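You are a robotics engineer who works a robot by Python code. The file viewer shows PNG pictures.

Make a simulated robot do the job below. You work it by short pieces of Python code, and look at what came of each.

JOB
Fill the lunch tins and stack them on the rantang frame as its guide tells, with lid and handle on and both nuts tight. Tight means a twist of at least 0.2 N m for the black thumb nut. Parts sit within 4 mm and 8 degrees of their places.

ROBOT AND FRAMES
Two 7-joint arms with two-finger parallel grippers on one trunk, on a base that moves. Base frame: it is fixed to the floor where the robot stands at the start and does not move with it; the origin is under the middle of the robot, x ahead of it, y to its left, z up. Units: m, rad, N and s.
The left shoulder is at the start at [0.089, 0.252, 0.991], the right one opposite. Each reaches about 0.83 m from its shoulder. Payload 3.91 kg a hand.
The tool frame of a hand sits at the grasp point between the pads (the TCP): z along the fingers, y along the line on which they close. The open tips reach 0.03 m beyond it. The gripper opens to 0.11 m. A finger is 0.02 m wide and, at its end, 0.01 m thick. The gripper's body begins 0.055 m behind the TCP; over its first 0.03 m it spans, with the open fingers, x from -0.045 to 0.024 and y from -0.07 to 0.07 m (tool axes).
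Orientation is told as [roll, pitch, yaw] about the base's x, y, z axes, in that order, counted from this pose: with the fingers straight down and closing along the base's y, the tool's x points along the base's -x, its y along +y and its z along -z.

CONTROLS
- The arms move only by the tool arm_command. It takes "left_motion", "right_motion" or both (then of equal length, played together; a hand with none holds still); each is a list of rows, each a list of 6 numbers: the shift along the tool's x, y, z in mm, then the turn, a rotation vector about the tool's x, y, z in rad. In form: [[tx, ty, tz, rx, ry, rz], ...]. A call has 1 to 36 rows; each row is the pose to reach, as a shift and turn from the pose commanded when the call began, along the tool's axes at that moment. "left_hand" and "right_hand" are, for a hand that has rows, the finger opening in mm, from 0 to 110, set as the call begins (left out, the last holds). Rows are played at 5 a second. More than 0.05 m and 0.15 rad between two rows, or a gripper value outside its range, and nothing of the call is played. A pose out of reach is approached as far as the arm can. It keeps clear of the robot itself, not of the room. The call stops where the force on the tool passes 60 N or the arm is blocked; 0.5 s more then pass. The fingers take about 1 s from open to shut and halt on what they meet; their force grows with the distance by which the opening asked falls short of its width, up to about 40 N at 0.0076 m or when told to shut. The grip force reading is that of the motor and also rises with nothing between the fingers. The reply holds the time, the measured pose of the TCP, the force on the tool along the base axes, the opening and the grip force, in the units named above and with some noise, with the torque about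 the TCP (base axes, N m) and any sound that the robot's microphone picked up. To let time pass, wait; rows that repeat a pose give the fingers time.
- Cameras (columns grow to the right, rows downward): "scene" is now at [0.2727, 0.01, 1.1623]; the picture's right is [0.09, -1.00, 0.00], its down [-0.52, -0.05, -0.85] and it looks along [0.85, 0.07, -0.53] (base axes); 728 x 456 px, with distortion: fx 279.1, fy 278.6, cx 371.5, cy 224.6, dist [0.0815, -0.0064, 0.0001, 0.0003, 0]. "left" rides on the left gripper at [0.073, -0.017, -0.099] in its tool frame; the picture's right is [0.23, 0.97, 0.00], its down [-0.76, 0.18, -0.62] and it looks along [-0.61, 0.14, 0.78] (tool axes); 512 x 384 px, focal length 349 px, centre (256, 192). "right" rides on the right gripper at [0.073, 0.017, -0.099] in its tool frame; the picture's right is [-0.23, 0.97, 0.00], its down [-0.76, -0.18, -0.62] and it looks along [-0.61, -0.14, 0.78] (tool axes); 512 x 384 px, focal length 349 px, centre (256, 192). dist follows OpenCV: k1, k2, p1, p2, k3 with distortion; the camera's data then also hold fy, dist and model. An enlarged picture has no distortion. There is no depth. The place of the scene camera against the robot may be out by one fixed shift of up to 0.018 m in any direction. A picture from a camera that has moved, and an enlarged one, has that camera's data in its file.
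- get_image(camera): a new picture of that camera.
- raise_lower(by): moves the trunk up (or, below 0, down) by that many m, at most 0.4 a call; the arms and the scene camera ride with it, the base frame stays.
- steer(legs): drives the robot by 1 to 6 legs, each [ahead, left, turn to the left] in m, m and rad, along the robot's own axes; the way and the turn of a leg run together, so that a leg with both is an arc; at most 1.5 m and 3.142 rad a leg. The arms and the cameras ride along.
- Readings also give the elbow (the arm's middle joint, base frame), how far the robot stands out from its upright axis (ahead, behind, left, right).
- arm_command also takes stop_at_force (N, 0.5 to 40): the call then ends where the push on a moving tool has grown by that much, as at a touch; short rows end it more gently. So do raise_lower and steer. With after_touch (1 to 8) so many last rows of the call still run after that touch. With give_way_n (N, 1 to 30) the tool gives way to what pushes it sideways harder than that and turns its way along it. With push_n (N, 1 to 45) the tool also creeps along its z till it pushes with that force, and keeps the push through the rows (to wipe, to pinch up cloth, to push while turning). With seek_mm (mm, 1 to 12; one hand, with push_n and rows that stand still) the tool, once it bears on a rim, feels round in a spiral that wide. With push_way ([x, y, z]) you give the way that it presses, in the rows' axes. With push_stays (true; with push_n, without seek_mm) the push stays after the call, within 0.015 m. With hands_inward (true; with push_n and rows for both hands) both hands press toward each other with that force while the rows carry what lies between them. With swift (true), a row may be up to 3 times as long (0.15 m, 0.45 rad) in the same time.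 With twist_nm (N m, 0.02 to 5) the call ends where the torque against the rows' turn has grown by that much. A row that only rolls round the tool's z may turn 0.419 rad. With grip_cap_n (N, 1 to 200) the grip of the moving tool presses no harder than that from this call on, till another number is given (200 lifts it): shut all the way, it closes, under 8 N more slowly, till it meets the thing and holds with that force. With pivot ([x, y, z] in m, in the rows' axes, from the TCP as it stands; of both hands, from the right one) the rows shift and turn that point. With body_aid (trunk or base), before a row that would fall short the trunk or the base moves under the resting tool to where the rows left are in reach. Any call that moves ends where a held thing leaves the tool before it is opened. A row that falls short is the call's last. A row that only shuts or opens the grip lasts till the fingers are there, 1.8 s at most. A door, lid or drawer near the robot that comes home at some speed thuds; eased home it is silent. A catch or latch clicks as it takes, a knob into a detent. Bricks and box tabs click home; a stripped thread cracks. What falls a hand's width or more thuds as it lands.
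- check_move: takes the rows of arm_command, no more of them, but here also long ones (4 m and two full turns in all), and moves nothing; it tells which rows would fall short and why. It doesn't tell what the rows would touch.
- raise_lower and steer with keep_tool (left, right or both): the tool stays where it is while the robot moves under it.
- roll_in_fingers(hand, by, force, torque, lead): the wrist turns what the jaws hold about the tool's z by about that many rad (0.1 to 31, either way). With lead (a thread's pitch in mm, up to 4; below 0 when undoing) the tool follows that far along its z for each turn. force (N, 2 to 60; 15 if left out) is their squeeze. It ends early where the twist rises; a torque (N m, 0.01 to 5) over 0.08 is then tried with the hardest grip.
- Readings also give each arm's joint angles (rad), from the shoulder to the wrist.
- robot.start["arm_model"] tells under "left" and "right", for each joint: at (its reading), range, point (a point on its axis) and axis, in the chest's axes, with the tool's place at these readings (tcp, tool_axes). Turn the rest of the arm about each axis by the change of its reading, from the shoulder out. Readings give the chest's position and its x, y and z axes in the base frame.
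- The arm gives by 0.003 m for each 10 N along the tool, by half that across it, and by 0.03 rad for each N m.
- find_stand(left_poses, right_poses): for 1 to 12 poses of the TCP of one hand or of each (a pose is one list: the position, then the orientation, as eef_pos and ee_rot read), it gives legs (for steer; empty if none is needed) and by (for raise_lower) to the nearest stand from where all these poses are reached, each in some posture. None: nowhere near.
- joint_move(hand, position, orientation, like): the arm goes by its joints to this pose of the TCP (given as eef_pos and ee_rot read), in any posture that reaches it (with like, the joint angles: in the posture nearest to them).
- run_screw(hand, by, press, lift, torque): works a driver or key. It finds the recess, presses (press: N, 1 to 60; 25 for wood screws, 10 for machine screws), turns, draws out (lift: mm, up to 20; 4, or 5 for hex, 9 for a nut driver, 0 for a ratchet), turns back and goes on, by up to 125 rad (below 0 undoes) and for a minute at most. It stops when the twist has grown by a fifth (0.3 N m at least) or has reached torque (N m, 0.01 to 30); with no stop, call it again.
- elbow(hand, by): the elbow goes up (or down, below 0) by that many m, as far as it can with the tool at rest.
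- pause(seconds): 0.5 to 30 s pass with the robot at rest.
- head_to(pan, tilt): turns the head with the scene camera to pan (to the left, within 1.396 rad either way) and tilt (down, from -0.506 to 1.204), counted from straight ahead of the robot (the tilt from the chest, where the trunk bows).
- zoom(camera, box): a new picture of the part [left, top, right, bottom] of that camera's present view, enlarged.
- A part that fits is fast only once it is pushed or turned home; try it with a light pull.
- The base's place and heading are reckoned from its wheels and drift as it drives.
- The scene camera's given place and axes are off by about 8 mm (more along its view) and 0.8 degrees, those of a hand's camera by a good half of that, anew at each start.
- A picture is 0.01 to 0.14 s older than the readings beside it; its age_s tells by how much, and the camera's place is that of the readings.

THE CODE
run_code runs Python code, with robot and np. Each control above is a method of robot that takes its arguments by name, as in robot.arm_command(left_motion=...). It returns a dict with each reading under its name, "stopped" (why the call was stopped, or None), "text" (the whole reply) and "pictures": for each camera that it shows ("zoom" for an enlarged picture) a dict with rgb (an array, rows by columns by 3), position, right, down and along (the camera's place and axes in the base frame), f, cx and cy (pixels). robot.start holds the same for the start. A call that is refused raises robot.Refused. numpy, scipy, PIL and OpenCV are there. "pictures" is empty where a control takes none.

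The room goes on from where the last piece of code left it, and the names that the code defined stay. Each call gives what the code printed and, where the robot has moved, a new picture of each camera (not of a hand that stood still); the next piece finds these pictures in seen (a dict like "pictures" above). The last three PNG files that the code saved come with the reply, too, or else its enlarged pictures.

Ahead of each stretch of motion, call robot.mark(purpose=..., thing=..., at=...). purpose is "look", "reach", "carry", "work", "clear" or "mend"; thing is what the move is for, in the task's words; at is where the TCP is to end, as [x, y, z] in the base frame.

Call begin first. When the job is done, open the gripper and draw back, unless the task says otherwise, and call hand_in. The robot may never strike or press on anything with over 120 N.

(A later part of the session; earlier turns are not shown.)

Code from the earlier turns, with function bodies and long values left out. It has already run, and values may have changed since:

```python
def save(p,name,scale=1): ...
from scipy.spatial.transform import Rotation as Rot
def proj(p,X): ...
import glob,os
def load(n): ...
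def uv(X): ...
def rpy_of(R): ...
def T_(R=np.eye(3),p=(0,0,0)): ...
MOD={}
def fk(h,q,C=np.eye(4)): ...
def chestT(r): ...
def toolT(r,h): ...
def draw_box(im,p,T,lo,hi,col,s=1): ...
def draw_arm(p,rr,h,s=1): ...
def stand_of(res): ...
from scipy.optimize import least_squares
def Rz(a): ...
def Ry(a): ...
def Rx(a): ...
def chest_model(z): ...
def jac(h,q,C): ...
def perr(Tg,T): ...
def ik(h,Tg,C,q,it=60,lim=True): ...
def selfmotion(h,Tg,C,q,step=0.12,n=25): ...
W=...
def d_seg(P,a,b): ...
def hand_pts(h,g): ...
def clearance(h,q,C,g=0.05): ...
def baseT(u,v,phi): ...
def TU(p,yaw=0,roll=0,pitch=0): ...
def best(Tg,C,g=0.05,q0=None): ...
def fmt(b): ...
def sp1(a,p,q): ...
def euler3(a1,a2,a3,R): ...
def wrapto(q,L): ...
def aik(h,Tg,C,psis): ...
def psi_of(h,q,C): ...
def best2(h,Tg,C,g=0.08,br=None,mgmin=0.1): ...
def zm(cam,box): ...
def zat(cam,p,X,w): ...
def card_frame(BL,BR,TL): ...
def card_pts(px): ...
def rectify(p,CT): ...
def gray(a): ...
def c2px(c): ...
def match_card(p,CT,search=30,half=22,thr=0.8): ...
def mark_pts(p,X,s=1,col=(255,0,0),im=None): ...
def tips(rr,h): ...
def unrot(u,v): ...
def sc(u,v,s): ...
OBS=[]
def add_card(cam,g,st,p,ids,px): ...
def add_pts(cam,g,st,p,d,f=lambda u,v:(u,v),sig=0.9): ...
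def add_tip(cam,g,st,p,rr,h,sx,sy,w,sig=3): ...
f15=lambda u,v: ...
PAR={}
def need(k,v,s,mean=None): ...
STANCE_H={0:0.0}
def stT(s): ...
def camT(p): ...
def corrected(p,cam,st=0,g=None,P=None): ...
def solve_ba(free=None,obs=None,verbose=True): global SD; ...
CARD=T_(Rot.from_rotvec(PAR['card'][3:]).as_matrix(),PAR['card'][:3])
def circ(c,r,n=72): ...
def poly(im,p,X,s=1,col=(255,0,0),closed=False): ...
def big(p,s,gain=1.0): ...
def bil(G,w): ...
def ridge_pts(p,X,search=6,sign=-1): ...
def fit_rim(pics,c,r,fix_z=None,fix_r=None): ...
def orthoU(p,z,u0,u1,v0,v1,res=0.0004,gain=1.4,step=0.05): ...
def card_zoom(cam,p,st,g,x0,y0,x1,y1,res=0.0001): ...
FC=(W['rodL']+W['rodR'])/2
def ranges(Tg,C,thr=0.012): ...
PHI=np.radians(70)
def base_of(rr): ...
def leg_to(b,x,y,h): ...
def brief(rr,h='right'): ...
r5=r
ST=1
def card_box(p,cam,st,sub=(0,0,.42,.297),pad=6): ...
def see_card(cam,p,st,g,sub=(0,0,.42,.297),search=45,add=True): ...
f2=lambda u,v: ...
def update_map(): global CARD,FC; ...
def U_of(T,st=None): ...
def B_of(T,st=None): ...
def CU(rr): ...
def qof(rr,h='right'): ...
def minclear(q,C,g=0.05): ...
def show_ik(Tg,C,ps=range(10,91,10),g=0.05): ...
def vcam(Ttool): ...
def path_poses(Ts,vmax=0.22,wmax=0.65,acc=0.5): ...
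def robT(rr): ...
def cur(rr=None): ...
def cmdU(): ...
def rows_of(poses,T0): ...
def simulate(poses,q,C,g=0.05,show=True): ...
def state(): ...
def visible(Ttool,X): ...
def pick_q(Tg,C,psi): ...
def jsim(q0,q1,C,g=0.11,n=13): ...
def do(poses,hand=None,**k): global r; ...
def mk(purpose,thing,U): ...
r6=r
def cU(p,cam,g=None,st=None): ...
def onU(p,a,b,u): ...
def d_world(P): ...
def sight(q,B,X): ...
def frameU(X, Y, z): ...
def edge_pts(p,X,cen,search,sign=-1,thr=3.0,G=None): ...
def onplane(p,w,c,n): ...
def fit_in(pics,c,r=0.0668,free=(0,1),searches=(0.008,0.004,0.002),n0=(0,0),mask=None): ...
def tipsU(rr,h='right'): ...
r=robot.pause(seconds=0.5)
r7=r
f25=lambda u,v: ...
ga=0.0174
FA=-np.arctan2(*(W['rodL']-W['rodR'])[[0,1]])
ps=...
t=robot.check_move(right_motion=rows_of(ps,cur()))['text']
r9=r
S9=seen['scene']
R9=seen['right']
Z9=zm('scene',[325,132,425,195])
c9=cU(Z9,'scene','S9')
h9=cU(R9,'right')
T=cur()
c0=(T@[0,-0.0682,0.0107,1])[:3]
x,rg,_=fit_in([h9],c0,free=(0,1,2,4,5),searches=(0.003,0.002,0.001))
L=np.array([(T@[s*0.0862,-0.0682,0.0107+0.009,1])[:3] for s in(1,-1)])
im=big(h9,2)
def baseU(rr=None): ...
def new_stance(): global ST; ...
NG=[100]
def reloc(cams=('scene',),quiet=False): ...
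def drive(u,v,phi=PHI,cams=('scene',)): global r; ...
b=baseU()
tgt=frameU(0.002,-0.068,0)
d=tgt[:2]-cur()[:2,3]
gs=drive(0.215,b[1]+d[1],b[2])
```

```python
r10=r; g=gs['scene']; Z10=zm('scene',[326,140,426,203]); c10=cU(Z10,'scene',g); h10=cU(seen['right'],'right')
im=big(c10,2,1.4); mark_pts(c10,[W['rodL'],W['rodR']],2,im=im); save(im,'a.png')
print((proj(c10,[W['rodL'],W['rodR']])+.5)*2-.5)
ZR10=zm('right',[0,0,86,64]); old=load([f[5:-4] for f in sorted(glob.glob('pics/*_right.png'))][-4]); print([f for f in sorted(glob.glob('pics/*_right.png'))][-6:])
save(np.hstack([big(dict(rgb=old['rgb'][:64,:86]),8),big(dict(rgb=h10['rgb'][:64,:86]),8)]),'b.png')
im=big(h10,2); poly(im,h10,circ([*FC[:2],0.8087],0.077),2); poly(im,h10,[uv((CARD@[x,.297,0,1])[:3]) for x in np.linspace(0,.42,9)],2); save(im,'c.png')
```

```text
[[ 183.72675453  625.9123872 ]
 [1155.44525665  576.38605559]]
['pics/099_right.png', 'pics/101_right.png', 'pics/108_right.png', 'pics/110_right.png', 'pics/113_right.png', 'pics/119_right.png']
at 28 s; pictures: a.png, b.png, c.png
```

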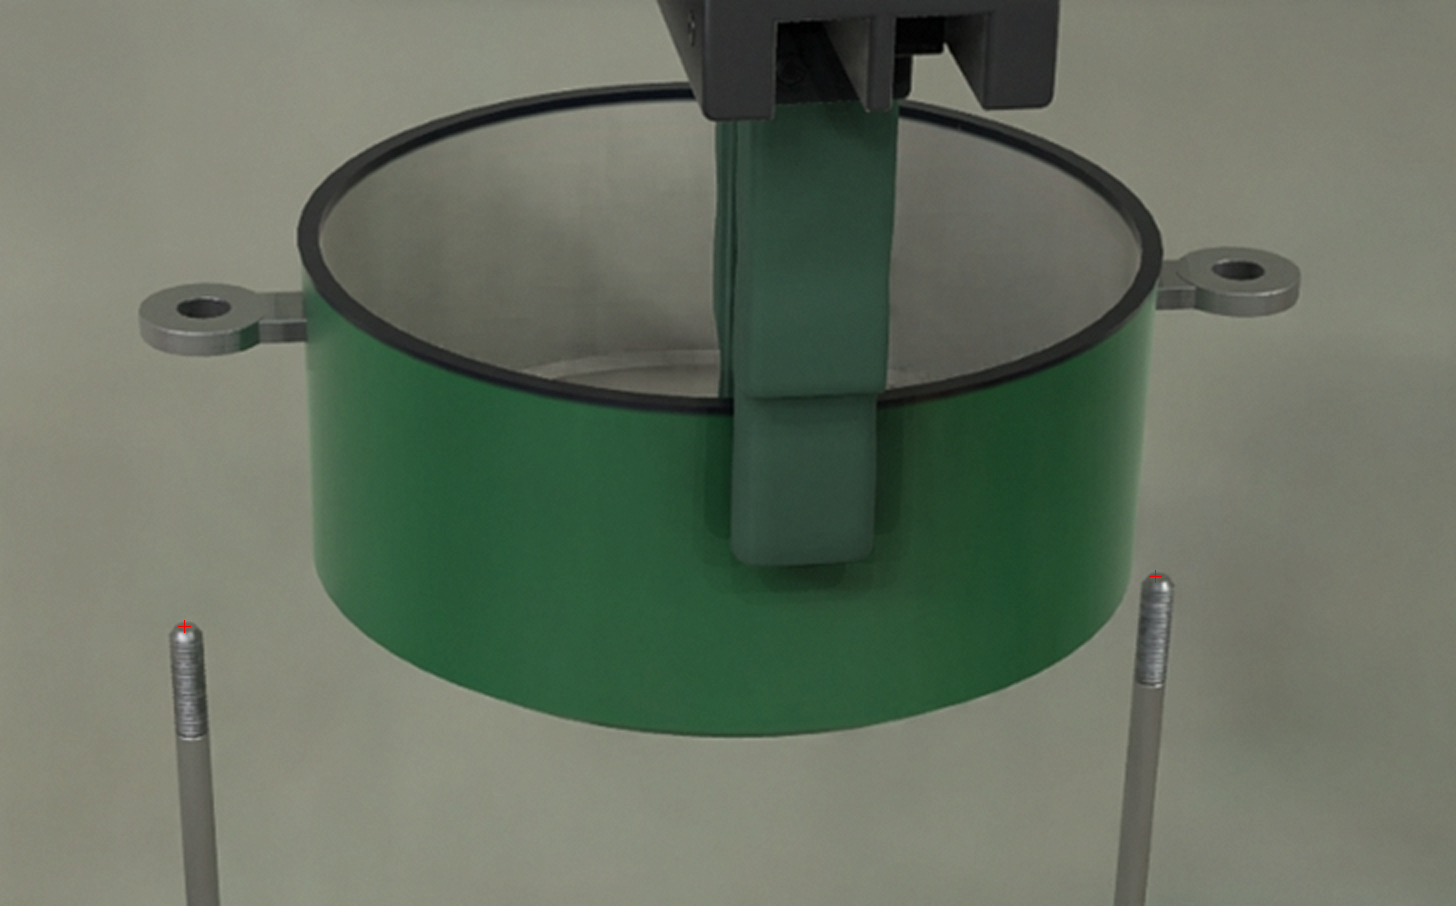

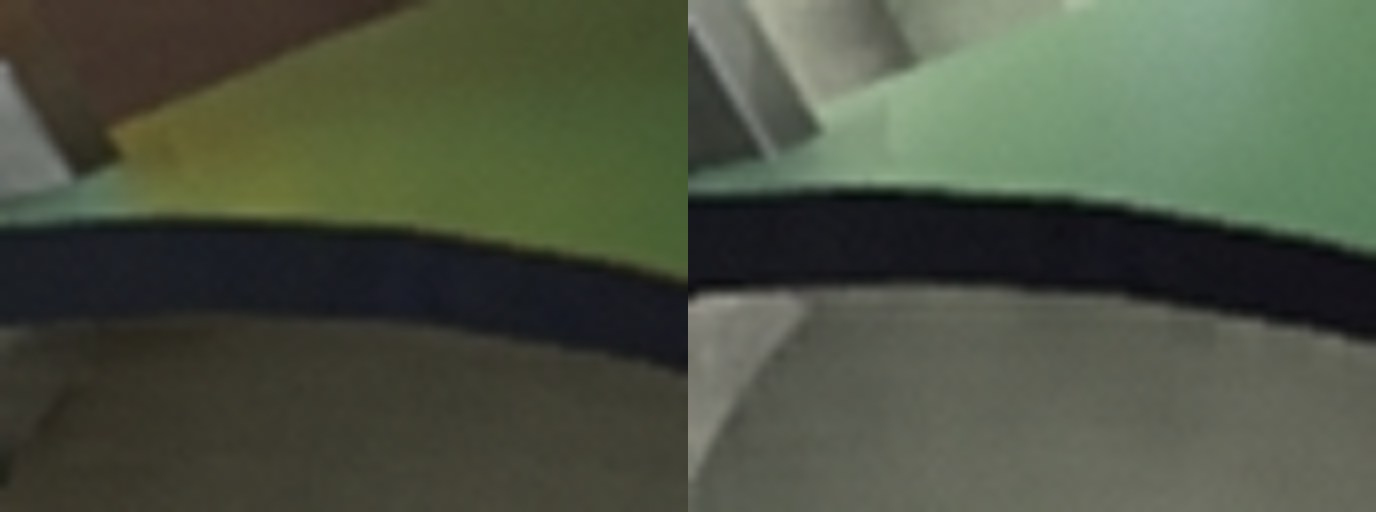

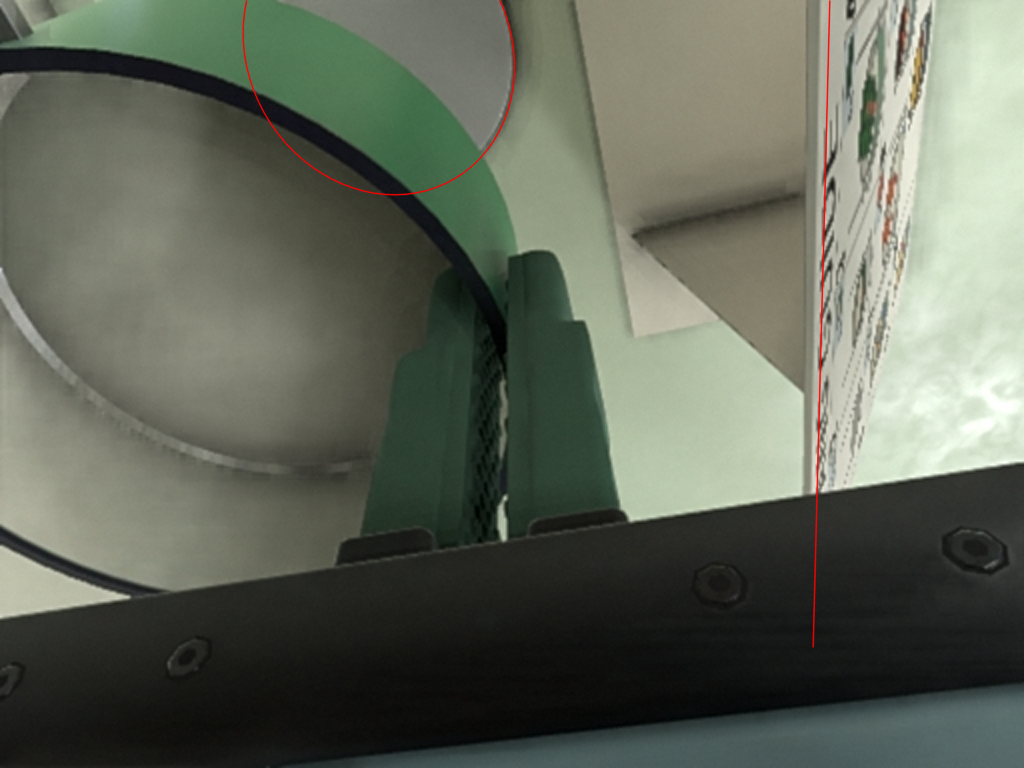

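```python
add_pts('scene',g,ST,Z10,dict(rodL=(185,626),rodR=(1157,577)),f2,0.7)
LUG=0.0862
def tinT(x): return T_(Rot.from_rotvec(x[3:6]).as_matrix()@np.diag([1.,-1,-1]),x[:3])  # tin frame (z up, origin rim centre, lugs on x) in the tool frame
def fit_tin(hpic,Ttool,lugobs,x0,bias=0.001,verbose=True):
    x=np.array(x0,float)
    for se in(0.004,0.002,0.001):
        Tt=Ttool@tinT(x); rg=circ([0,0,0],0.0668,241)[:-1]@Tt[:3,:3].T+Tt[:3,3]
        w=edge_pts(hpic,rg,Tt[:3,3],max(2.5,se*hpic['f']/0.14))
        def f(y):
            Tt=Ttool@tinT(y); e=(np.linalg.norm(onplane(hpic,w,Tt[:3,3],Tt[:3,2])-Tt[:3,3],axis=1)-0.0668)/0.0003
            e=e/np.sqrt(1+e**2/4)*np.sqrt(12/len(w)); o=[e,[(y[6]-0.009)/0.0007,(abs(y[1])-0.068)/0.0006],y[3:5]/0.03]
            for i,(p,T,a,b) in enumerate(lugobs):
                L=np.array([(T@tinT(y)@[s*LUG,0,-y[6],1])[:3] for s in(1,-1)])+y[7+3*i:10+3*i]
                o+=[(proj(p,L)-[a,b]).ravel()/0.6,y[7+3*i:10+3*i]/bias]
            return np.concatenate(o)
        s=least_squares(f,np.r_[x[:7],np.zeros(3*len(lugobs))],x_scale=0.001); x=s.x
    sd=np.sqrt(np.diag(np.linalg.inv(s.jac.T@s.jac)))
    if verbose: print('tin',(x*1000).round(1),'\n  sd',(sd*1000).round(1),'cost',round(s.cost,1),len(w))
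    return x
T9=U_of(toolT(r9,'right'),1)
x=fit_tin(h10,cur(),[(c10,cur(),f2(1238,270),f2(204,308)),(cU(Z9,'scene','S9',1),T9,f2(1255,381),f2(217,422))],[0.002,-0.068,0.0105,0,0,0,0.009])
TIN=tinT(x); LD=x[6]
def lugs(T=None): T=cur() if T is None else T; return np.array([(T@TIN@[s*LUG,0,-LD,1])[:3] for s in(1,-1)])
print(lugs().round(4),W['rodR'],W['rodL'])
def tool_for_tin(zrim,dX=0,dY=0): return T_(Rz(FA-np.pi/2),frameU(dX,dY,zrim))@np.linalg.inv(TIN)
Tg=tool_for_tin(1.0567+0.004+0.004+LD); print(Tg[:3,3],rpy_of(Tg[:3,:3]),lugs(Tg).round(4))
```

```text
tin [  2.9 -67.7  10.8  -0.7  -2.3  11.6   8.5  -0.2   1.7   0.8   0.5   1.6
   0.3] 
  sd [0.4 0.2 0.4 5.7 3.6 8.8 0.6 0.8 0.4 0.6 0.8 0.4 0.6] cost 7.7 101
[[0.973  0.1705 1.117 ]
 [0.9795 0.3427 1.1171]] [0.9834 0.1784 1.0567] [0.9878 0.3508 1.0566]
[0.91793346 0.26848419 1.08386677] [-6.67812882e-04  2.33118641e-03  1.55686112e+00] [[0.9834 0.1784 1.0647]
 [0.9878 0.3508 1.0647]]
at 28 s; pictures: none, as the robot has not moved
```

```python
Tg=tool_for_tin(1.0567+0.004+0.004+LD,dX=0.0012)
Tm=Tg.copy(); Tm[2,3]=1.12
ps=path_poses([cur(),Tm,Tg],vmax=0.1,acc=0.2); print(len(ps)); do(ps)
def look_thread():
    global cz,gs
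    gs=reloc(); z=zm('scene',[326,150,426,213]); cz=cU(z,'scene',gs['scene']); L=lugs()
    im=big(cz,2,1.5); mark_pts(cz,[W['rodL'],W['rodR']],2,im=im); mark_pts(cz,L,2,(0,255,255),im=im); save(im,'a.png')
    print('lugs by model',L.round(4),'px',((proj(cz,L)+.5)*2-.5).round(1).tolist(),'tips px',((proj(cz,[W['rodR'],W['rodL']])+.5)*2-.5).round(1).tolist())
    print('off by model mm',((L-[W['rodR'],W['rodL']])*1000).round(1).tolist())
look_thread()
```

```text
6
t 29.9 stopped None | tcp [0.7917, 0.5276, 1.0854] [-0.003, 0.005, 1.866] F [-0.4, 0.3, -1.0] Tq [-0.02, 0.13, -0.01] grip 0.0045 40.2 q [1.496, 2.093, -1.138, 1.735, 1.782, -1.588, -0.644] base [0.1081, 0.348, 1.53]
   > right joints allow a turn about the tool's z of: [4.189, -2.269]
  U tcp [0.9178 0.2656 1.0854] rpy [-0.003  0.005  1.556] psi 83 clear ('shelf', 0.06, 'fore')
scene S102 card matches 49
rms 0.47 n 105 bad []
('st', 2) [ 1.7  5.  -9.7] +- [0.6 0.7 0.9]
  base [0.2121 0.3028 1.2203]
lugs by model [[0.9834 0.1753 1.0666]
 [0.9879 0.3477 1.0662]] px [[1183.3, 377.4], [205.7, 426.9]] tips px [[1161.9, 429.4], [190.7, 478.3]]
off by model mm [[-0.0, -3.1, 9.9], [0.1, -3.1, 9.6]]
at 30 s; pictures: scene, right, a.png
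```

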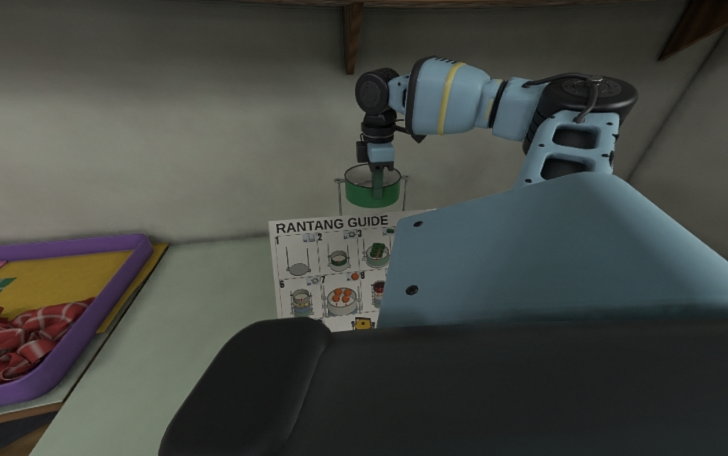

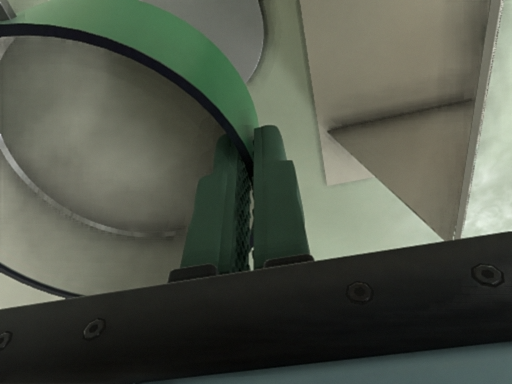

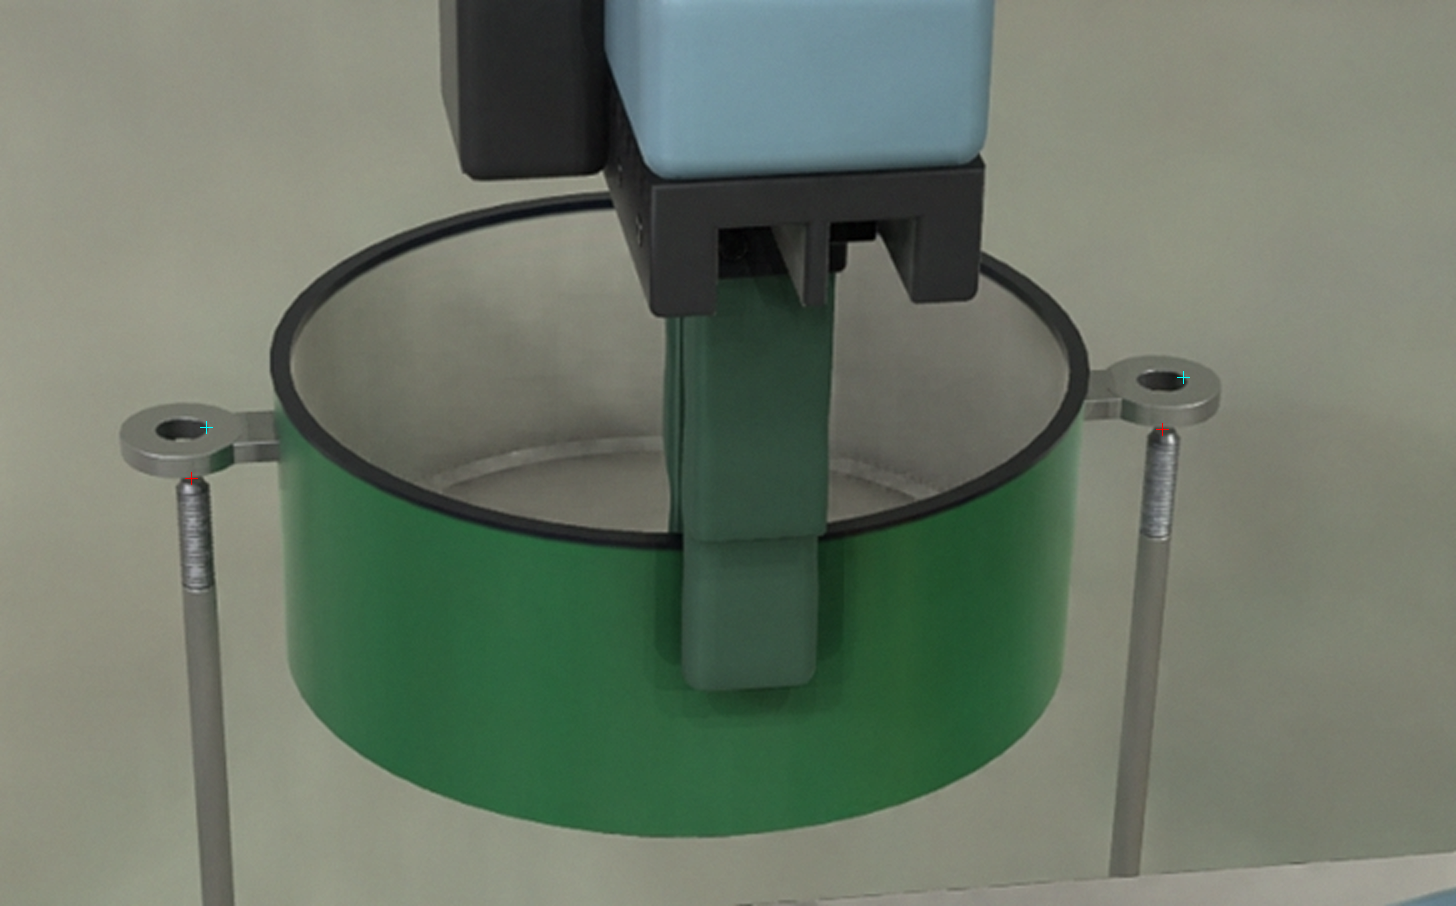

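```python
def shifted(T,d): T=T.copy(); T[:3,3]+=d; return T
T=cur(); ps=[shifted(T,[0,-0.001,dz]) for dz in(-0.002,-0.005,-0.009,-0.014,-0.019,-0.024)]
do(ps,stop_at_force=3); look_thread()
```

```text
t 31.4 stopped None | tcp [0.7906, 0.5271, 1.0605] [-0.001, 0.005, 1.866] F [-0.6, -1.1, -1.3] Tq [-0.07, 0.11, 0.03] grip 0.0045 40.2 q [1.497, 2.094, -1.211, 1.752, 1.77, -1.517, -0.644] base [0.1081, 0.348, 1.53]
   > right joints allow a turn about the tool's z of: [3.665, -2.269]
  U tcp [0.9167 0.2654 1.0605] rpy [-1.000e-03  5.000e-03  1.556e+00] psi 80 clear ('guide', 0.061, 'hand')
scene S103 card matches 49
rms 0.45 n 154 bad []
('st', 2) [ 1.7  5.  -9.7] +- [0.5 0.6 0.7]
  base [0.2121 0.3028 1.2203]
lugs by model [[0.9822 0.1752 1.0416]
 [0.9866 0.3475 1.0411]] px [[1174.2, 507.3], [214.7, 559.3]] tips px [[1162.0, 429.0], [190.6, 478.0]]
off by model mm [[-1.2, -3.2, -15.1], [-1.2, -3.3, -15.5]]
at 31 s; pictures: scene, right, a.png
```

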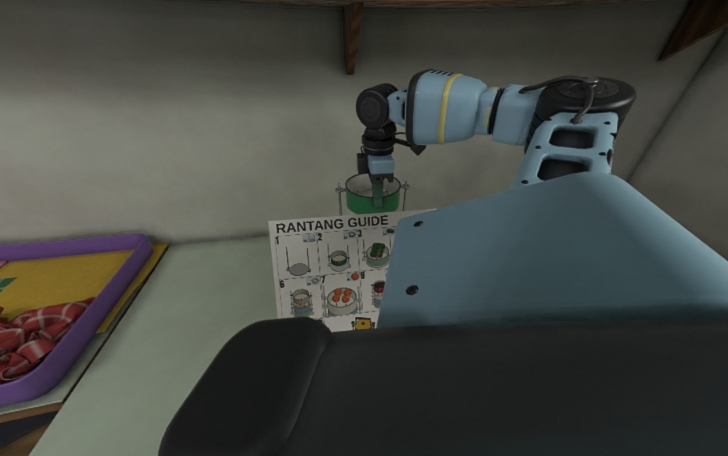

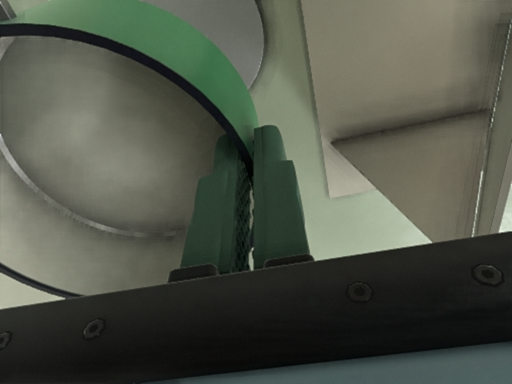

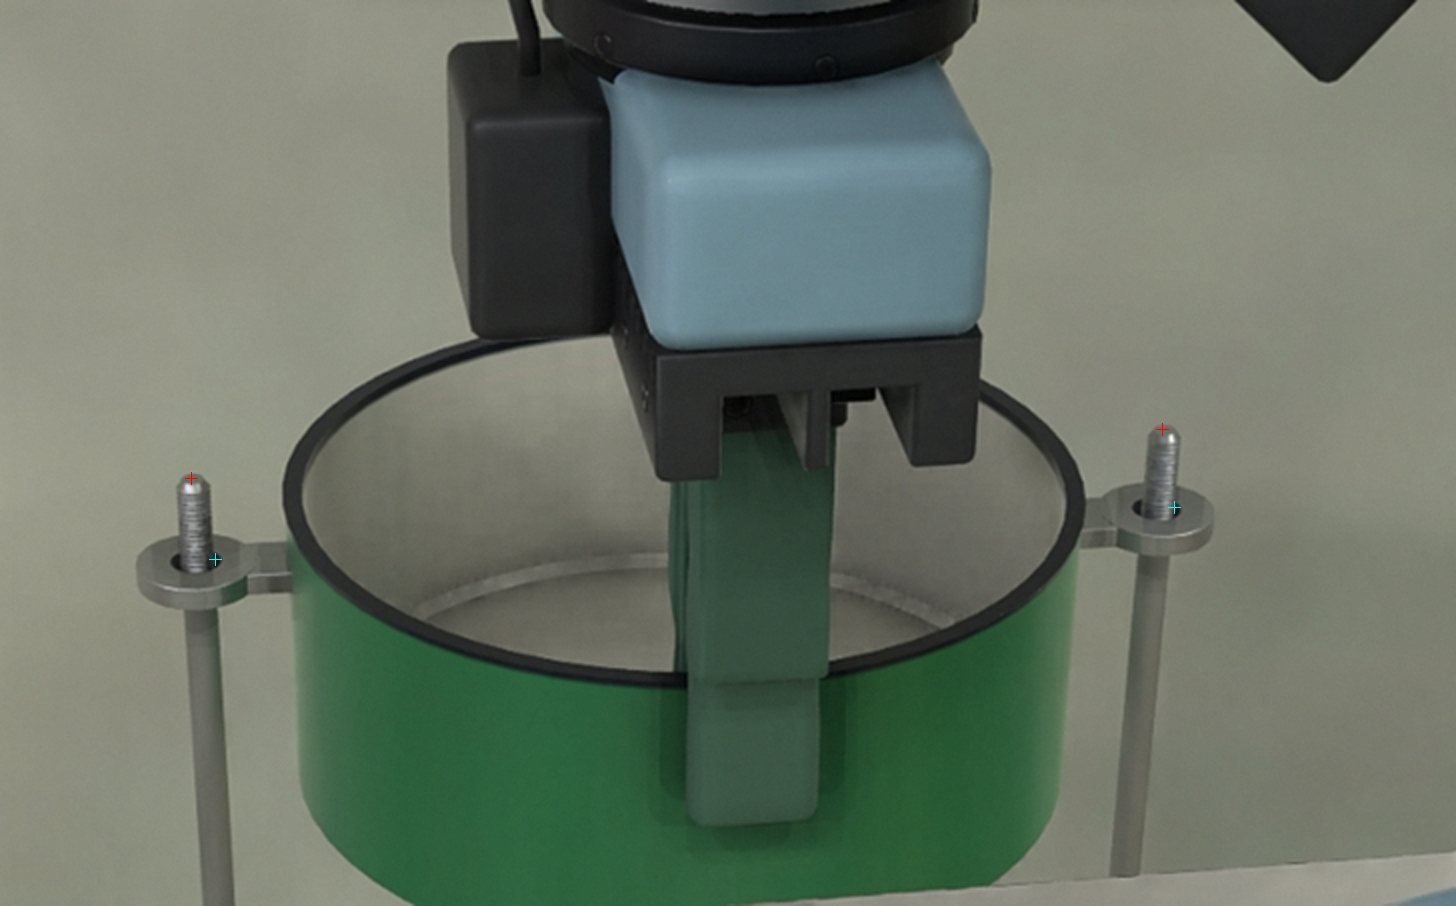

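```python
W['gtop']=(0.831,1.065)
def elbow_z(q,C): return (fk('right',q,C)[1][2]@np.r_[MOD['right']['pt'][3],1])[2]
C=CU(r); T=cur(); print('elbow now',elbow_z(qof(r),C),r['right_elbow'])
for psi in(15,20,25,30,35,40):
    q=pick_q(T,C,psi)
    if q is None: print(psi,None); continue
    print(psi,'dz',round(elbow_z(q,C)-elbow_z(qof(r),C),4),q.round(2),minclear(q,C,0.005)); simulate([shifted(T,[0,0,-d]) for d in np.linspace(0.01,0.186,19)],q,C,0.005)
```

```text
elbow now 1.2616048494663266 [0.6569, 0.2503, 1.261]
15 dz 0.179 [ 0.33  2.49 -1.09  1.75  2.77 -0.82 -1.26] ('shelf', 0.023, 'fore')
 sim end q [ 0.03  2.12 -0.97  1.69  2.67 -0.45 -1.17] psi 12 worst ('guide', 0.027, 'hand', 5)
20 dz 0.1731 [ 0.4   2.46 -1.07  1.75  2.66 -0.84 -1.17] ('shelf', 0.025, 'fore')
 sim end q [ 0.11  2.09 -0.99  1.69  2.53 -0.47 -1.07] psi 16 worst ('guide', 0.027, 'hand', 5)
25 dz 0.1656 [ 0.48  2.43 -1.06  1.75  2.56 -0.88 -1.09] ('shelf', 0.027, 'fore')
 sim end q [ 0.21  2.06 -1.02  1.69  2.4  -0.51 -0.97] psi 20 worst ('guide', 0.026, 'fore', 18)
30 dz 0.1566 [ 0.55  2.4  -1.05  1.75  2.46 -0.92 -1.02] ('shelf', 0.029, 'fore')
 sim end q [ 0.31  2.03 -1.06  1.69  2.28 -0.55 -0.89] psi 24 worst ('guide', 0.024, 'fore', 18)
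35 dz 0.1461 [ 0.63  2.36 -1.05  1.75  2.37 -0.97 -0.96] ('shelf', 0.032, 'fore')
 sim end q [ 0.43  2.   -1.11  1.69  2.17 -0.6  -0.82] psi 29 worst ('guide', 0.021, 'fore', 18)
40 dz 0.1341 [ 0.71  2.33 -1.05  1.75  2.29 -1.02 -0.9 ] ('shelf', 0.035, 'fore')
 sim end q [ 0.55  1.98 -1.17  1.69  2.08 -0.65 -0.77] psi 33 worst ('guide', 0.018, 'fore', 18)
at 31 s; pictures: none, as the robot has not moved
```

```python
r=robot.elbow(hand='right',by=0.16); brief(r); state(); print(r['right_elbow'])
T=cur(); simulate([shifted(T,[0,0,-d]) for d in np.linspace(0.01,0.186,19)],qof(r),CU(r),0.005)
look_thread()
```

```text
t 33.5 stopped None | tcp [0.791, 0.5284, 1.0606] [-0.003, 0.005, 1.866] F [-0.1, 0.1, -2.1] Tq [-0.01, 0.08, -0.02] grip 0.0045 40.2 q [0.557, 2.389, -1.051, 1.752, 2.447, -0.923, -1.009] base [0.1081, 0.348, 1.53]
  U tcp [0.9175 0.2664 1.0606] rpy [-0.003  0.005  1.556] psi 31 clear ('shelf', 0.028, 'fore')
[0.6038, 0.3456, 1.4177]
 sim end q [ 0.32  2.02 -1.07  1.69  2.26 -0.56 -0.87] psi 25 worst ('guide', 0.024, 'fore', 18)
scene S104 card matches 47
rms 0.44 n 201 bad []
('st', 2) [ 1.7  5.  -9.7] +- [0.5 0.5 0.7]
  base [0.2121 0.3028 1.2203]
lugs by model [[0.983  0.1763 1.0418]
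 [0.9875 0.3487 1.0414]] px [[1165.1, 509.5], [207.2, 561.2]] tips px [[1160.1, 434.2], [190.0, 482.9]]
off by model mm [[-0.4, -2.1, -14.9], [-0.3, -2.1, -15.2]]
at 33 s; pictures: scene, a.png
```

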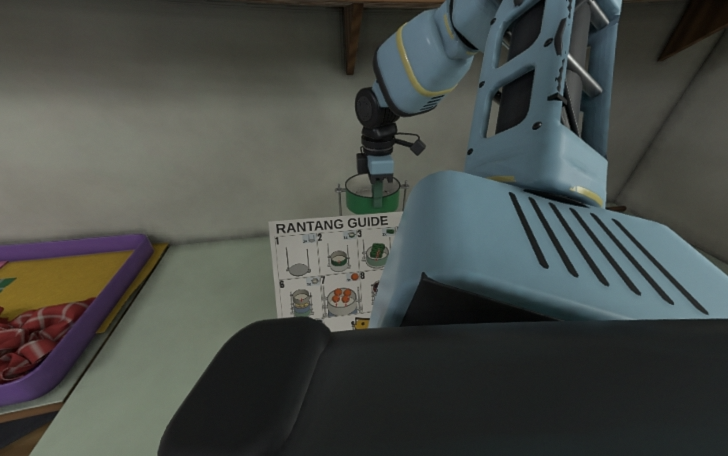

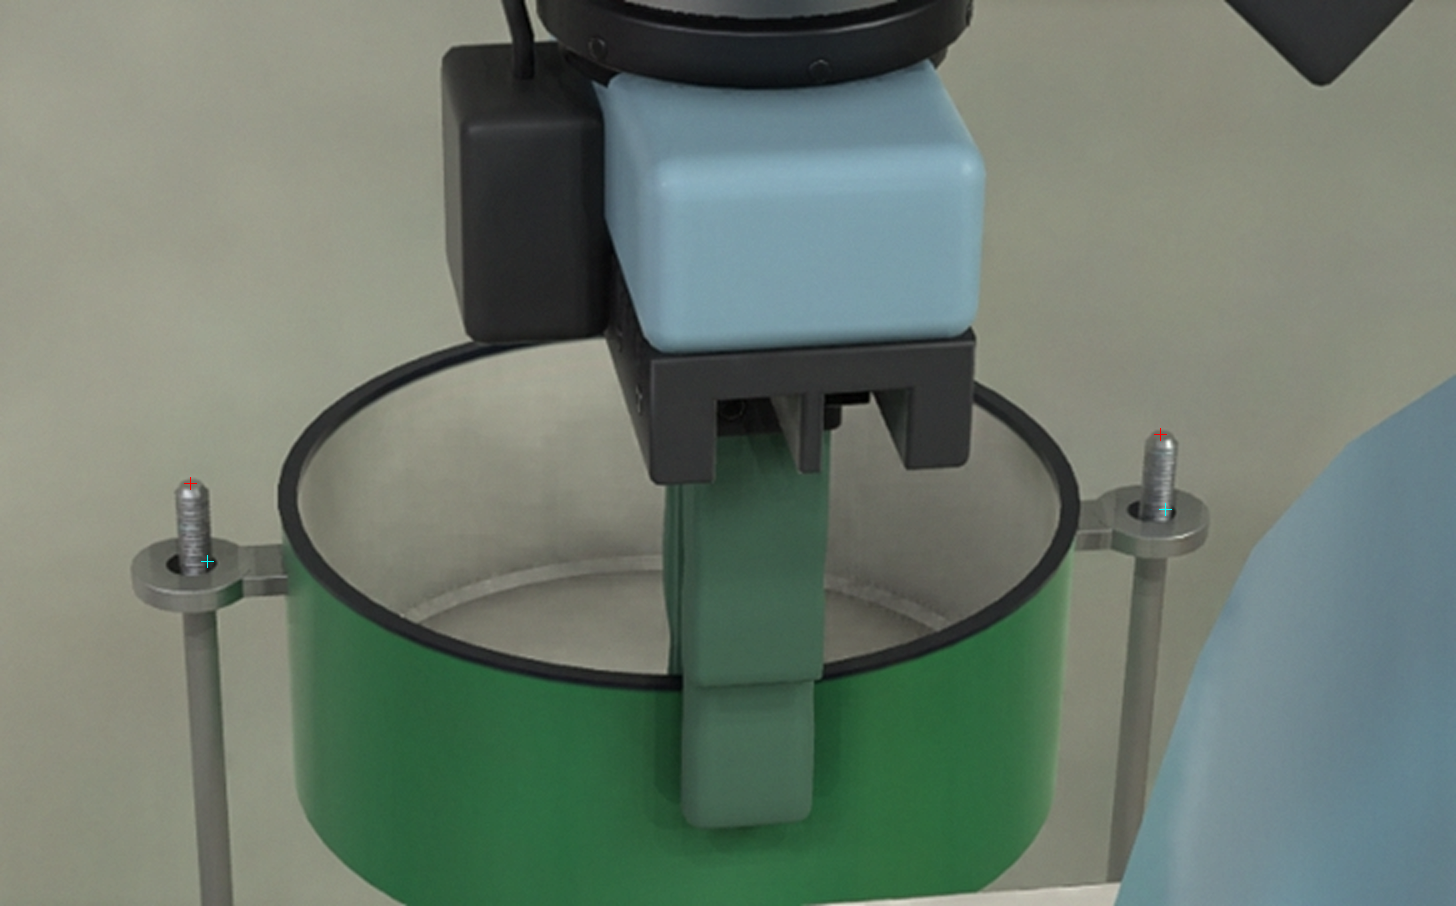

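```python
T=cur(); Tg=shifted(T,[0,-0.0005,0.905-T[2,3]]); ps=path_poses([T,Tg],vmax=0.1,acc=0.25); print(len(ps)); do(ps)
T=cur(); simulate([shifted(T,[0,0,-d]) for d in np.linspace(0.005,0.033,6)],qof(r),CU(r),0.005)
```

```text
10
t 35.7 stopped None | tcp [0.791, 0.5275, 0.9056] [-0.001, 0.005, 1.866] F [0.2, -0.5, -1.3] Tq [-0.03, 0.1, 0.01] grip 0.0046 39.9 q [0.449, 2.075, -1.114, 1.723, 2.225, -0.635, -0.853] base [0.1081, 0.348, 1.53]
   > right joints allow a turn about the tool's z of: [4.189, -2.269]
  U tcp [0.9172 0.2656 0.9056] rpy [-1.000e-03  5.000e-03  1.556e+00] psi 29 clear ('guide', 0.035, 'wrist')
 sim end q [ 0.4   2.   -1.1   1.69  2.18 -0.59 -0.83] psi 28 worst ('guide', 0.02, 'fore', 5)
at 36 s; pictures: scene, right
```

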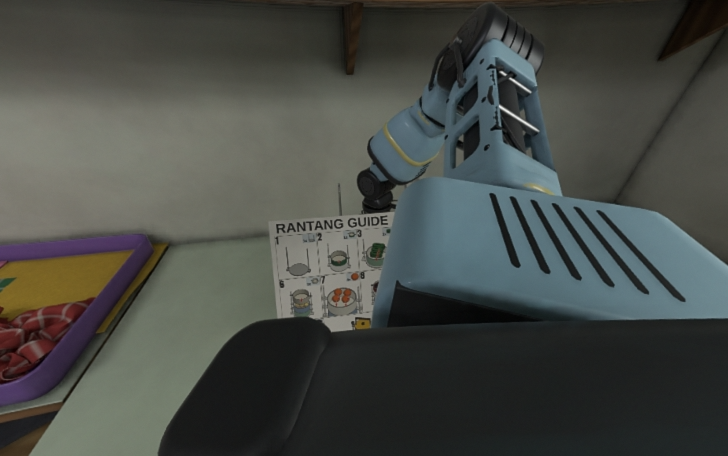

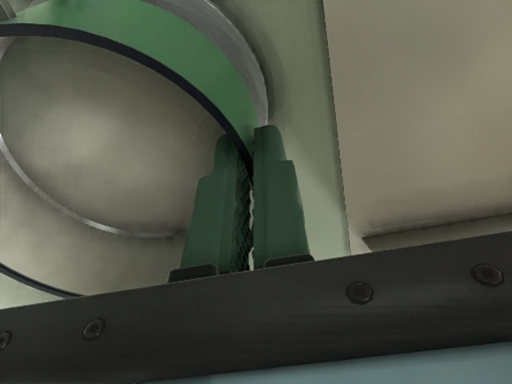

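```python
T=cur(); ps=[shifted(T,[0,0,-d]) for d in(0.005,0.01,0.015,0.02,0.024,0.027,0.029,0.031,0.033,0.035,0.037)]
do(ps,stop_at_force=2.5)
```

```text
t 38.0 stopped stopped in row 9 (right hand): the force on the tool changed by as much as was asked; the commanded pose now lies on the row's line, as far along as the tool got | tcp [0.7908, 0.5282, 0.8771] [-0.002, 0.005, 1.864] F [-0.5, 0.1, -1.2] Tq [-0.05, 0.1, -0.03] grip 0.0045 39.5 q [0.417, 2.009, -1.108, 1.693, 2.18, -0.597, -0.82] base [0.1081, 0.348, 1.53]
   > right joints allow a turn about the tool's z of: [4.189, -2.269]
   > stopped in row 9 (right hand): the force on the tool changed by as much as was asked; the commanded pose now lies on the row's line, as far along as the tool got
  U tcp [0.9173 0.2663 0.8771] rpy [-0.002  0.005  1.554] psi 28 clear ('guide', 0.023, 'fore')
at 38 s; pictures: scene, right
```

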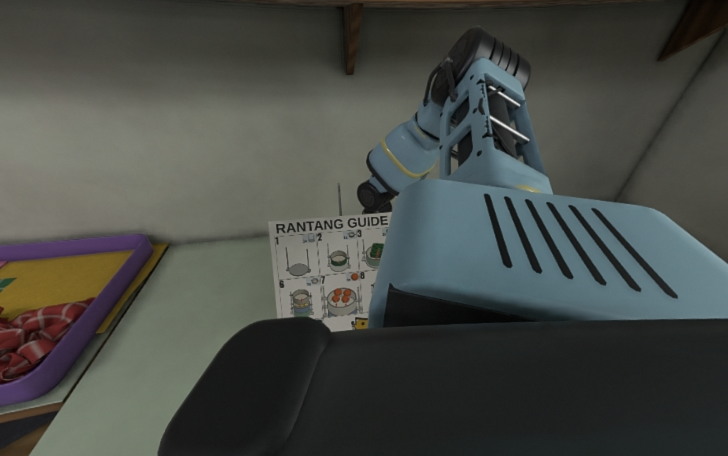

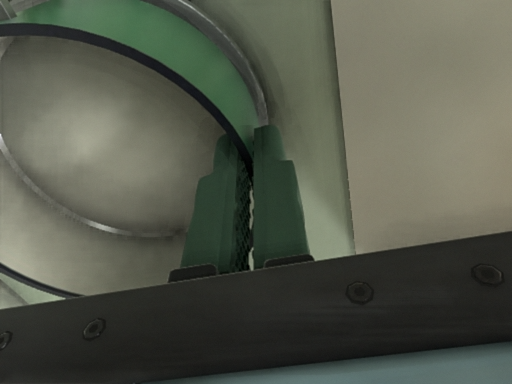

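```python
ZRIM0=cur()[2,3]-0.0108-0.001; print('rim',ZRIM0)
ROB_CH=np.linalg.inv(robT(r))@chestT(r)
def psi_range(Tg,B,mg0=0.1):
    ps=[round(np.degrees(p)) for p,q,mg in aik('right',Tg,B@ROB_CH,np.radians(np.arange(10,121,5))) if q[5]<0 and q[2]<0.3 and mg>mg0 and q[3]>0.45]
    return '%d..%d'%(min(ps),max(ps)) if ps else '--'
items=dict(A=((0.727,-0.36),0.175-np.pi/2),A2=((0.727,-0.36),0.175+np.pi/2),B=((0.691,-0.454),-0.45),C=((1.002,-0.36),-0.05),y1=((0.68,-0.59),0),y3=((1.0,-0.61),0))
for phi in(70,55,40):
  for v in(0.1,0.0,-0.1,-0.2,-0.3):
    B=baseT(0.215,v,np.radians(phi))
    print(phi,v,' | '.join('%s %s/%s'%(k,psi_range(TU((*p,0.85),y),B),psi_range(TU((*p,0.98),y),B)) for k,(p,y) in items.items()))
```

```text
rim 0.8653
70 0.1 A --/-- | A2 --/-- | B --/-- | C --/-- | y1 --/-- | y3 --/--
70 0.0 A 10..15/-- | A2 10..15/-- | B --/-- | C --/25..120 | y1 --/-- | y3 --/--
70 -0.1 A 10..25/-- | A2 10..25/-- | B --/-- | C 20..120/20..120 | y1 --/-- | y3 --/--
70 -0.2 A 20..50/-- | A2 10..50/-- | B 10..20/-- | C 15..120/20..120 | y1 --/-- | y3 --/--
70 -0.3 A 10..85/-- | A2 10..85/-- | B 10..45/-- | C 15..105/20..120 | y1 10..10/-- | y3 20..120/20..120
55 0.1 A 10..45/-- | A2 10..45/-- | B 15..35/-- | C --/-- | y1 --/25..120 | y3 --/--
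55 0.0 A 10..55/-- | A2 10..55/-- | B 10..35/-- | C 20..75/20..120 | y1 25..35/-- | y3 --/--
55 -0.1 A 10..75/-- | A2 10..75/-- | B 10..40/-- | C 20..60/20..110 | y1 10..30/-- | y3 --/--
55 -0.2 A 10..105/-- | A2 10..105/-- | B 10..65/-- | C 20..115/20..95 | y1 10..35/-- | y3 --/25..120
55 -0.3 A 10..80/-- | A2 10..80/-- | B 10..95/-- | C 20..120/20..120 | y1 10..50/-- | y3 20..55/20..115
40 0.1 A 10..110/15..115 | A2 10..110/15..115 | B 15..95/15..115 | C --/-- | y1 30..120/20..120 | y3 --/--
40 0.0 A 10..110/15..110 | A2 10..110/15..110 | B 10..90/15..105 | C --/25..120 | y1 15..95/15..120 | y3 --/--
40 -0.1 A 10..120/25..110 | A2 10..120/25..110 | B 10..100/25..110 | C 20..120/20..120 | y1 10..85/15..65 | y3 --/--
40 -0.2 A 40..105/30..105 | A2 10..105/30..105 | B 10..115/25..110 | C 20..120/20..120 | y1 10..90/30..105 | y3 --/25..120
40 -0.3 A 90..120/35..110 | A2 25..120/35..110 | B 10..75/-- | C 45..120/30..120 | y1 10..105/30..110 | y3 45..120/20..120
at 38 s; pictures: none, as the robot has not moved
```

```python
T=cur(); TR=TU((0.925,0.262,1.035),0.15)
ps=[T,T]+path_poses([T,shifted(T,[0,0,0.04]),TU((0.925,0.265,0.99),1.4),TR],vmax=0.2,wmax=0.68); print(len(ps)); simulate(ps,qof(r),CU(r),0.025)
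t=robot.check_move(right_motion=rows_of(ps,cur()))['text']; print(t)
mk('clear','green tin',TR)
if t.startswith('every'): do(ps,hand=24)
```

```text
16
 sim end q [ 0.29  2.43 -1.1   1.73  2.79 -0.76  0.13] psi 14 worst ('guide', 0.024, 'fore', 0)
every row is in reach
t 41.8 stopped None | tcp [0.8005, 0.5251, 1.0342] [0.001, -0.004, 0.463] F [-0.2, 0.0, 0.2] Tq [0.0, -0.01, -0.01] grip 0.0236 0.1 q [0.59, 2.314, -1.082, 1.73, 2.379, -0.899, 0.419] base [0.1081, 0.348, 1.53]
   > right joints allow a turn about the tool's z of: [2.793, -3.665]
  U tcp [0.9255 0.2604 1.0342] rpy [ 0.001 -0.004  0.153] psi 33 clear ('shelf', 0.047, 'fore')
at 42 s; pictures: scene, right
```

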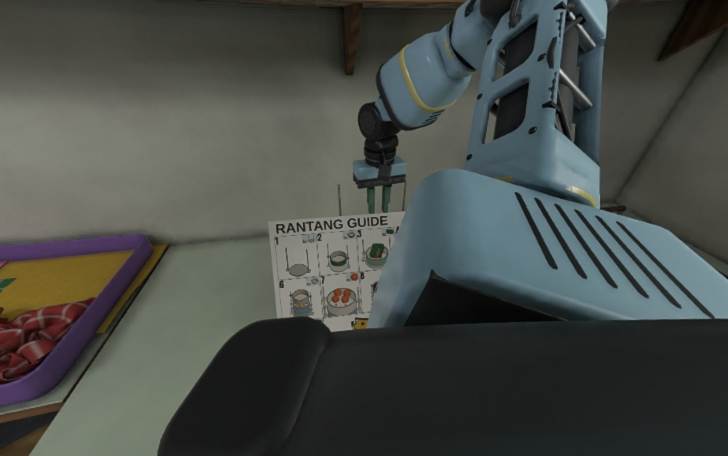

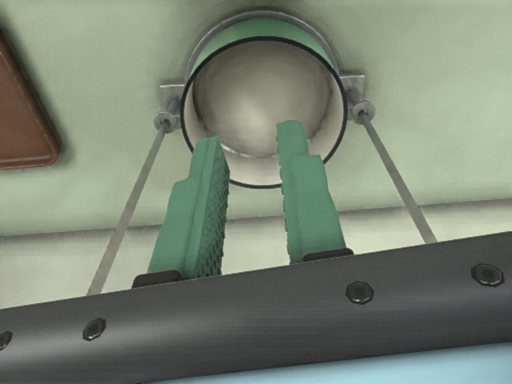

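```python
r11=r; h11=cU(seen['right'],'right'); z=cU(zm('right',[150,0,390,190]),'right')
x,rg,_=fit_in([z],[*FC[:2],0.865],free=(0,1,2),searches=(0.004,0.002,0.001)); print('vs frame centre',(x[:2]-FC[:2])*1000)
im=big(z,2); poly(im,z,rg,2); 
for k in('rodL','rodR'): poly(im,z,[[*W[k][:2],0.809],W[k]],2,(0,255,255))
save(im,'a.png')
def ikw(Tg,C,q,wts,k_mid=0.0,it=12):
    q=np.array(q,float); L=MOD['right']['lim']
    for i in range(it):
        T,Ts,J=jac('right',q,C); e=perr(Tg,T)
        if i>0 and np.linalg.norm(e[:3])<2e-4 and np.linalg.norm(e[3:])<1e-3: return q,True
        Wi=np.array(wts,float)
        for _ in range(2):
            A=J*Wi; pin=Wi[:,None]*A.T@np.linalg.inv(A@A.T+1e-5*np.eye(6)); dq=pin@e
            if k_mid and i==0:
                g=np.clip(L[:,0]+0.6-q,0,None)-np.clip(q-L[:,1]+0.6,0,None); dq=dq+(np.eye(7)-pin@J)@(k_mid*g)
            bad=((q+dq)<L[:,0])|((q+dq)>L[:,1])
            if not bad.any(): break
            Wi=Wi*(~bad)
        q=np.clip(q+dq*min(1,0.4/np.abs(dq).max()),L[:,0],L[:,1])
    return q,False
T9s=TU((0.9153,0.0257,0.8738),0.015); 
CASES=[(np.array([0.417,2.009,-1.108,1.693,2.18,-0.597,-0.82]),ps,CU(r),qof(r)),
 (np.array([1.95,1.951,-1.976,1.707,1.513,-1.194,0.974]),path_poses([T9s,TU((0.925,0.018,0.93),ga),TU((0.935,0.0,1.04),0.7),TU((0.915,0.003,1.138),FA+np.pi/2)],vmax=0.2,wmax=0.68),U_of(chestT(r9),1),qof(r9)),
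 (qof(r6),path_poses([U_of(toolT(r6,'right'),1),TU((0.905,0.09,1.115),0.2,0,-0.08),TU((0.935,0.015,1.02),ga),TU((0.9428,0.021,0.925),ga)]),U_of(chestT(r6),1),qof(r7)),
 (qof(r5),path_poses([U_of(toolT(r5,'right'),1),TU((0.72,0.35,1.24),0.85,0,-0.15),TU((0.885,0.225,1.125),0.45,0,-0.2)]),U_of(chestT(r6),1),qof(r6)),
 (np.array([0.557,2.389,-1.051,1.752,2.447,-0.923,-1.009]),[TU((0.9175,0.266,z_),1.556) for z_ in np.linspace(1.06,0.9056,10)],CU(r),np.array([0.449,2.075,-1.114,1.723,2.225,-0.635,-0.853]))]
print('real',[round(np.degrees(psi_of('right',c[3],c[2]))) for c in CASES])
for wts,km in [([1]*7,0),([1,1,1,1,3,3,3],0),([1]*7,0.1),([1]*7,0.3),([1]*7,0.6),([1,1,1,1,2,2,2],0.2),([1,1,1,1,1,1,5],0),([1,1,1,1,1,1,5],0.1)]:
    o=[]
    for q,pp,C,qe in CASES:
        for T in pp: q,ok=ikw(T,C,q,wts,km)
        o.append(round(np.degrees(psi_of('right',q,C))))
    print(wts,km,o)
```

```text
fit [0.9835 0.2646 0.867  0.0668 0.     0.    ] med 0.16 n [143]
vs frame centre [-2.08328267 -0.03004276]
real [33, 92, 82, 103, 29]
[1, 1, 1, 1, 1, 1, 1] 0 [14, 108, 93, 103, 26]
[1, 1, 1, 1, 3, 3, 3] 0 [24, 109, 89, 103, 28]
[1, 1, 1, 1, 1, 1, 1] 0.1 [21, 105, 90, 103, 29]
[1, 1, 1, 1, 1, 1, 1] 0.3 [31, 97, 86, 103, 33]
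[1, 1, 1, 1, 1, 1, 1] 0.6 [38, 88, 82, 103, 38]
[1, 1, 1, 1, 2, 2, 2] 0.2 [34, 100, 88, 103, 34]
[1, 1, 1, 1, 1, 1, 5] 0 [31, 109, 93, 103, 27]
[1, 1, 1, 1, 1, 1, 5] 0.1 [36, 105, 90, 103, 31]
at 42 s; pictures: a.png
```

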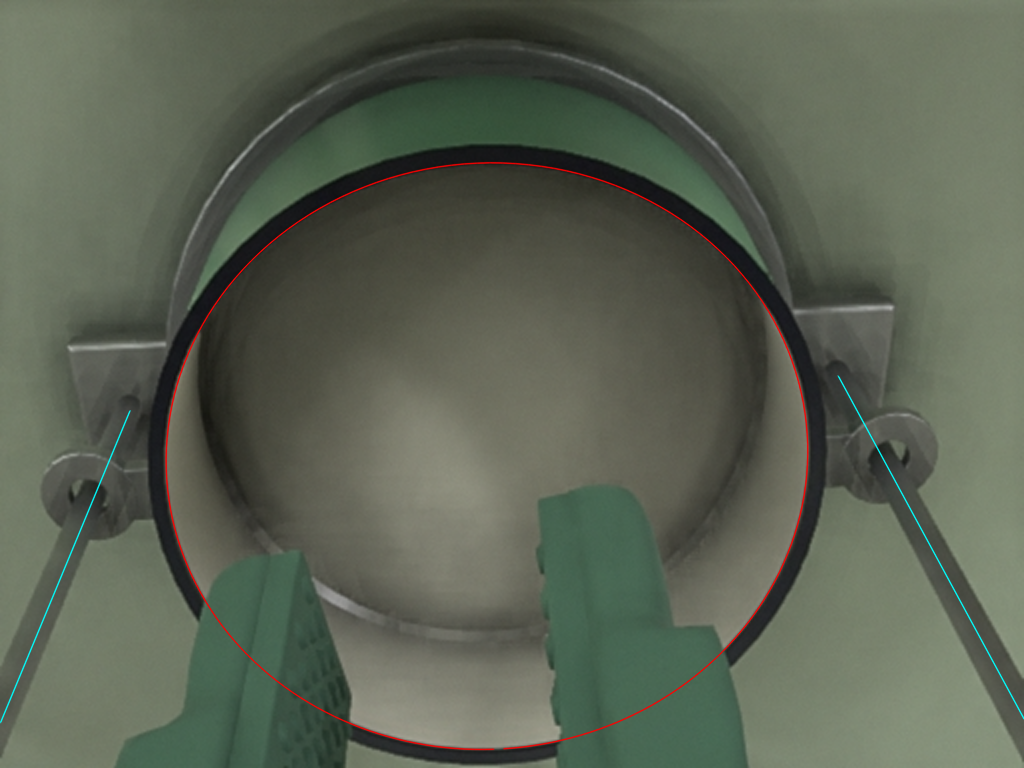

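```python
def simulate(poses,q,C,g=0.05,show=True):
    worst=('',9,''); L=MOD['right']['lim']; mg=9
    for i,T in enumerate(poses):
        q,ok=ikw(T,C,q,[1]*7,0.4); c=minclear(q,C,g); mg=min(mg,np.min(np.minimum(q-L[:,0],L[:,1]-q)))
        if c[1]<worst[1]: worst=c+(i,)
        if not ok and show: print('  ik fails row',i,q.round(2))
    if show: print(' sim end q',q.round(2),'psi',round(np.degrees(psi_of('right',q,C))),'worst',worst,'joint margin %.2f'%mg)
    return q
def sweep(b0,b1,q,g=0.05,n=21):
    leg=leg_to(b0,*b1); out=[]
    for s in np.linspace(0,1,n):
        th=leg[2]*s; D=Rz(b0[2]+th/2)[:2,:2]@np.array(leg[:2])*s*np.sinc(th/2/np.pi); B=baseT(b0[0]+D[0],b0[1]+D[1],b0[2]+th)
        out.append((minclear(q,B@ROB_CH,g),round(B[0,3],3),fk('right',q,B@ROB_CH)[0][:3,3].round(3)))
    w=min(out,key=lambda o:o[0][1]); print(' sweep worst',w[0],w[2],'max base u',max(o[1] for o in out),'tool end',out[-1][2])
B=baseT(0.212,-0.16,PHI); sweep(baseU(),(0.212,-0.16,PHI),qof(r),0.025)
T0=B@np.linalg.inv(U_of(robT(r)))@cur()
pp=path_poses([T0,TU((0.975,-0.35,0.95),-0.05,0,-0.21),TU((0.99,-0.36,0.85),-0.05,0,-0.21)]); q=simulate(pp,qof(r),B@ROB_CH,0.09)
q=simulate(pp[::-1]+[T0],q,B@ROB_CH,0.07)
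mk('reach','green parcel',[0.995,-0.36,0.85])
gs=drive(0.212,-0.16)
```

```text
sweep worst ('rodR', 0.041, 'hand') [0.926 0.191 1.033] max base u 0.212 tool end [ 0.926 -0.201  1.033]
 sim end q [ 1.03  1.95 -1.84  1.37  2.31 -0.46  0.3 ] psi 26 worst ('shelf', 0.049, 'fore', 0) joint margin 0.25
 sim end q [ 0.76  2.26 -1.09  1.73  2.21 -1.    0.53] psi 42 worst ('shelf', 0.054, 'fore', 9) joint margin 0.26
leg [-0.4348 -0.1585  0.0015]
t 44.5 stopped None | tcp [0.9396, 0.0835, 1.0342] [0.003, -0.004, 0.463] F [-0.4, -0.8, 0.2] Tq [0.04, 0.01, 0.0] grip 0.0236 0.0 q [0.592, 2.316, -1.082, 1.73, 2.379, -0.899, 0.417] base [0.244, -0.0854, 1.527]
scene S105 card matches 104
rms 0.41 n 104 bad []
('st', 3) [ 4.3  1.5 -7.8] +- [0.6 0.6 0.9]
  base [ 0.2112 -0.1551  1.2192]
  U tcp [ 0.9253 -0.2049  1.0342] rpy [ 0.003 -0.004  0.155] psi 33 clear ('shelf', 0.047, 'fore')
at 44 s; pictures: scene, right, left, 147_zoom.png
```

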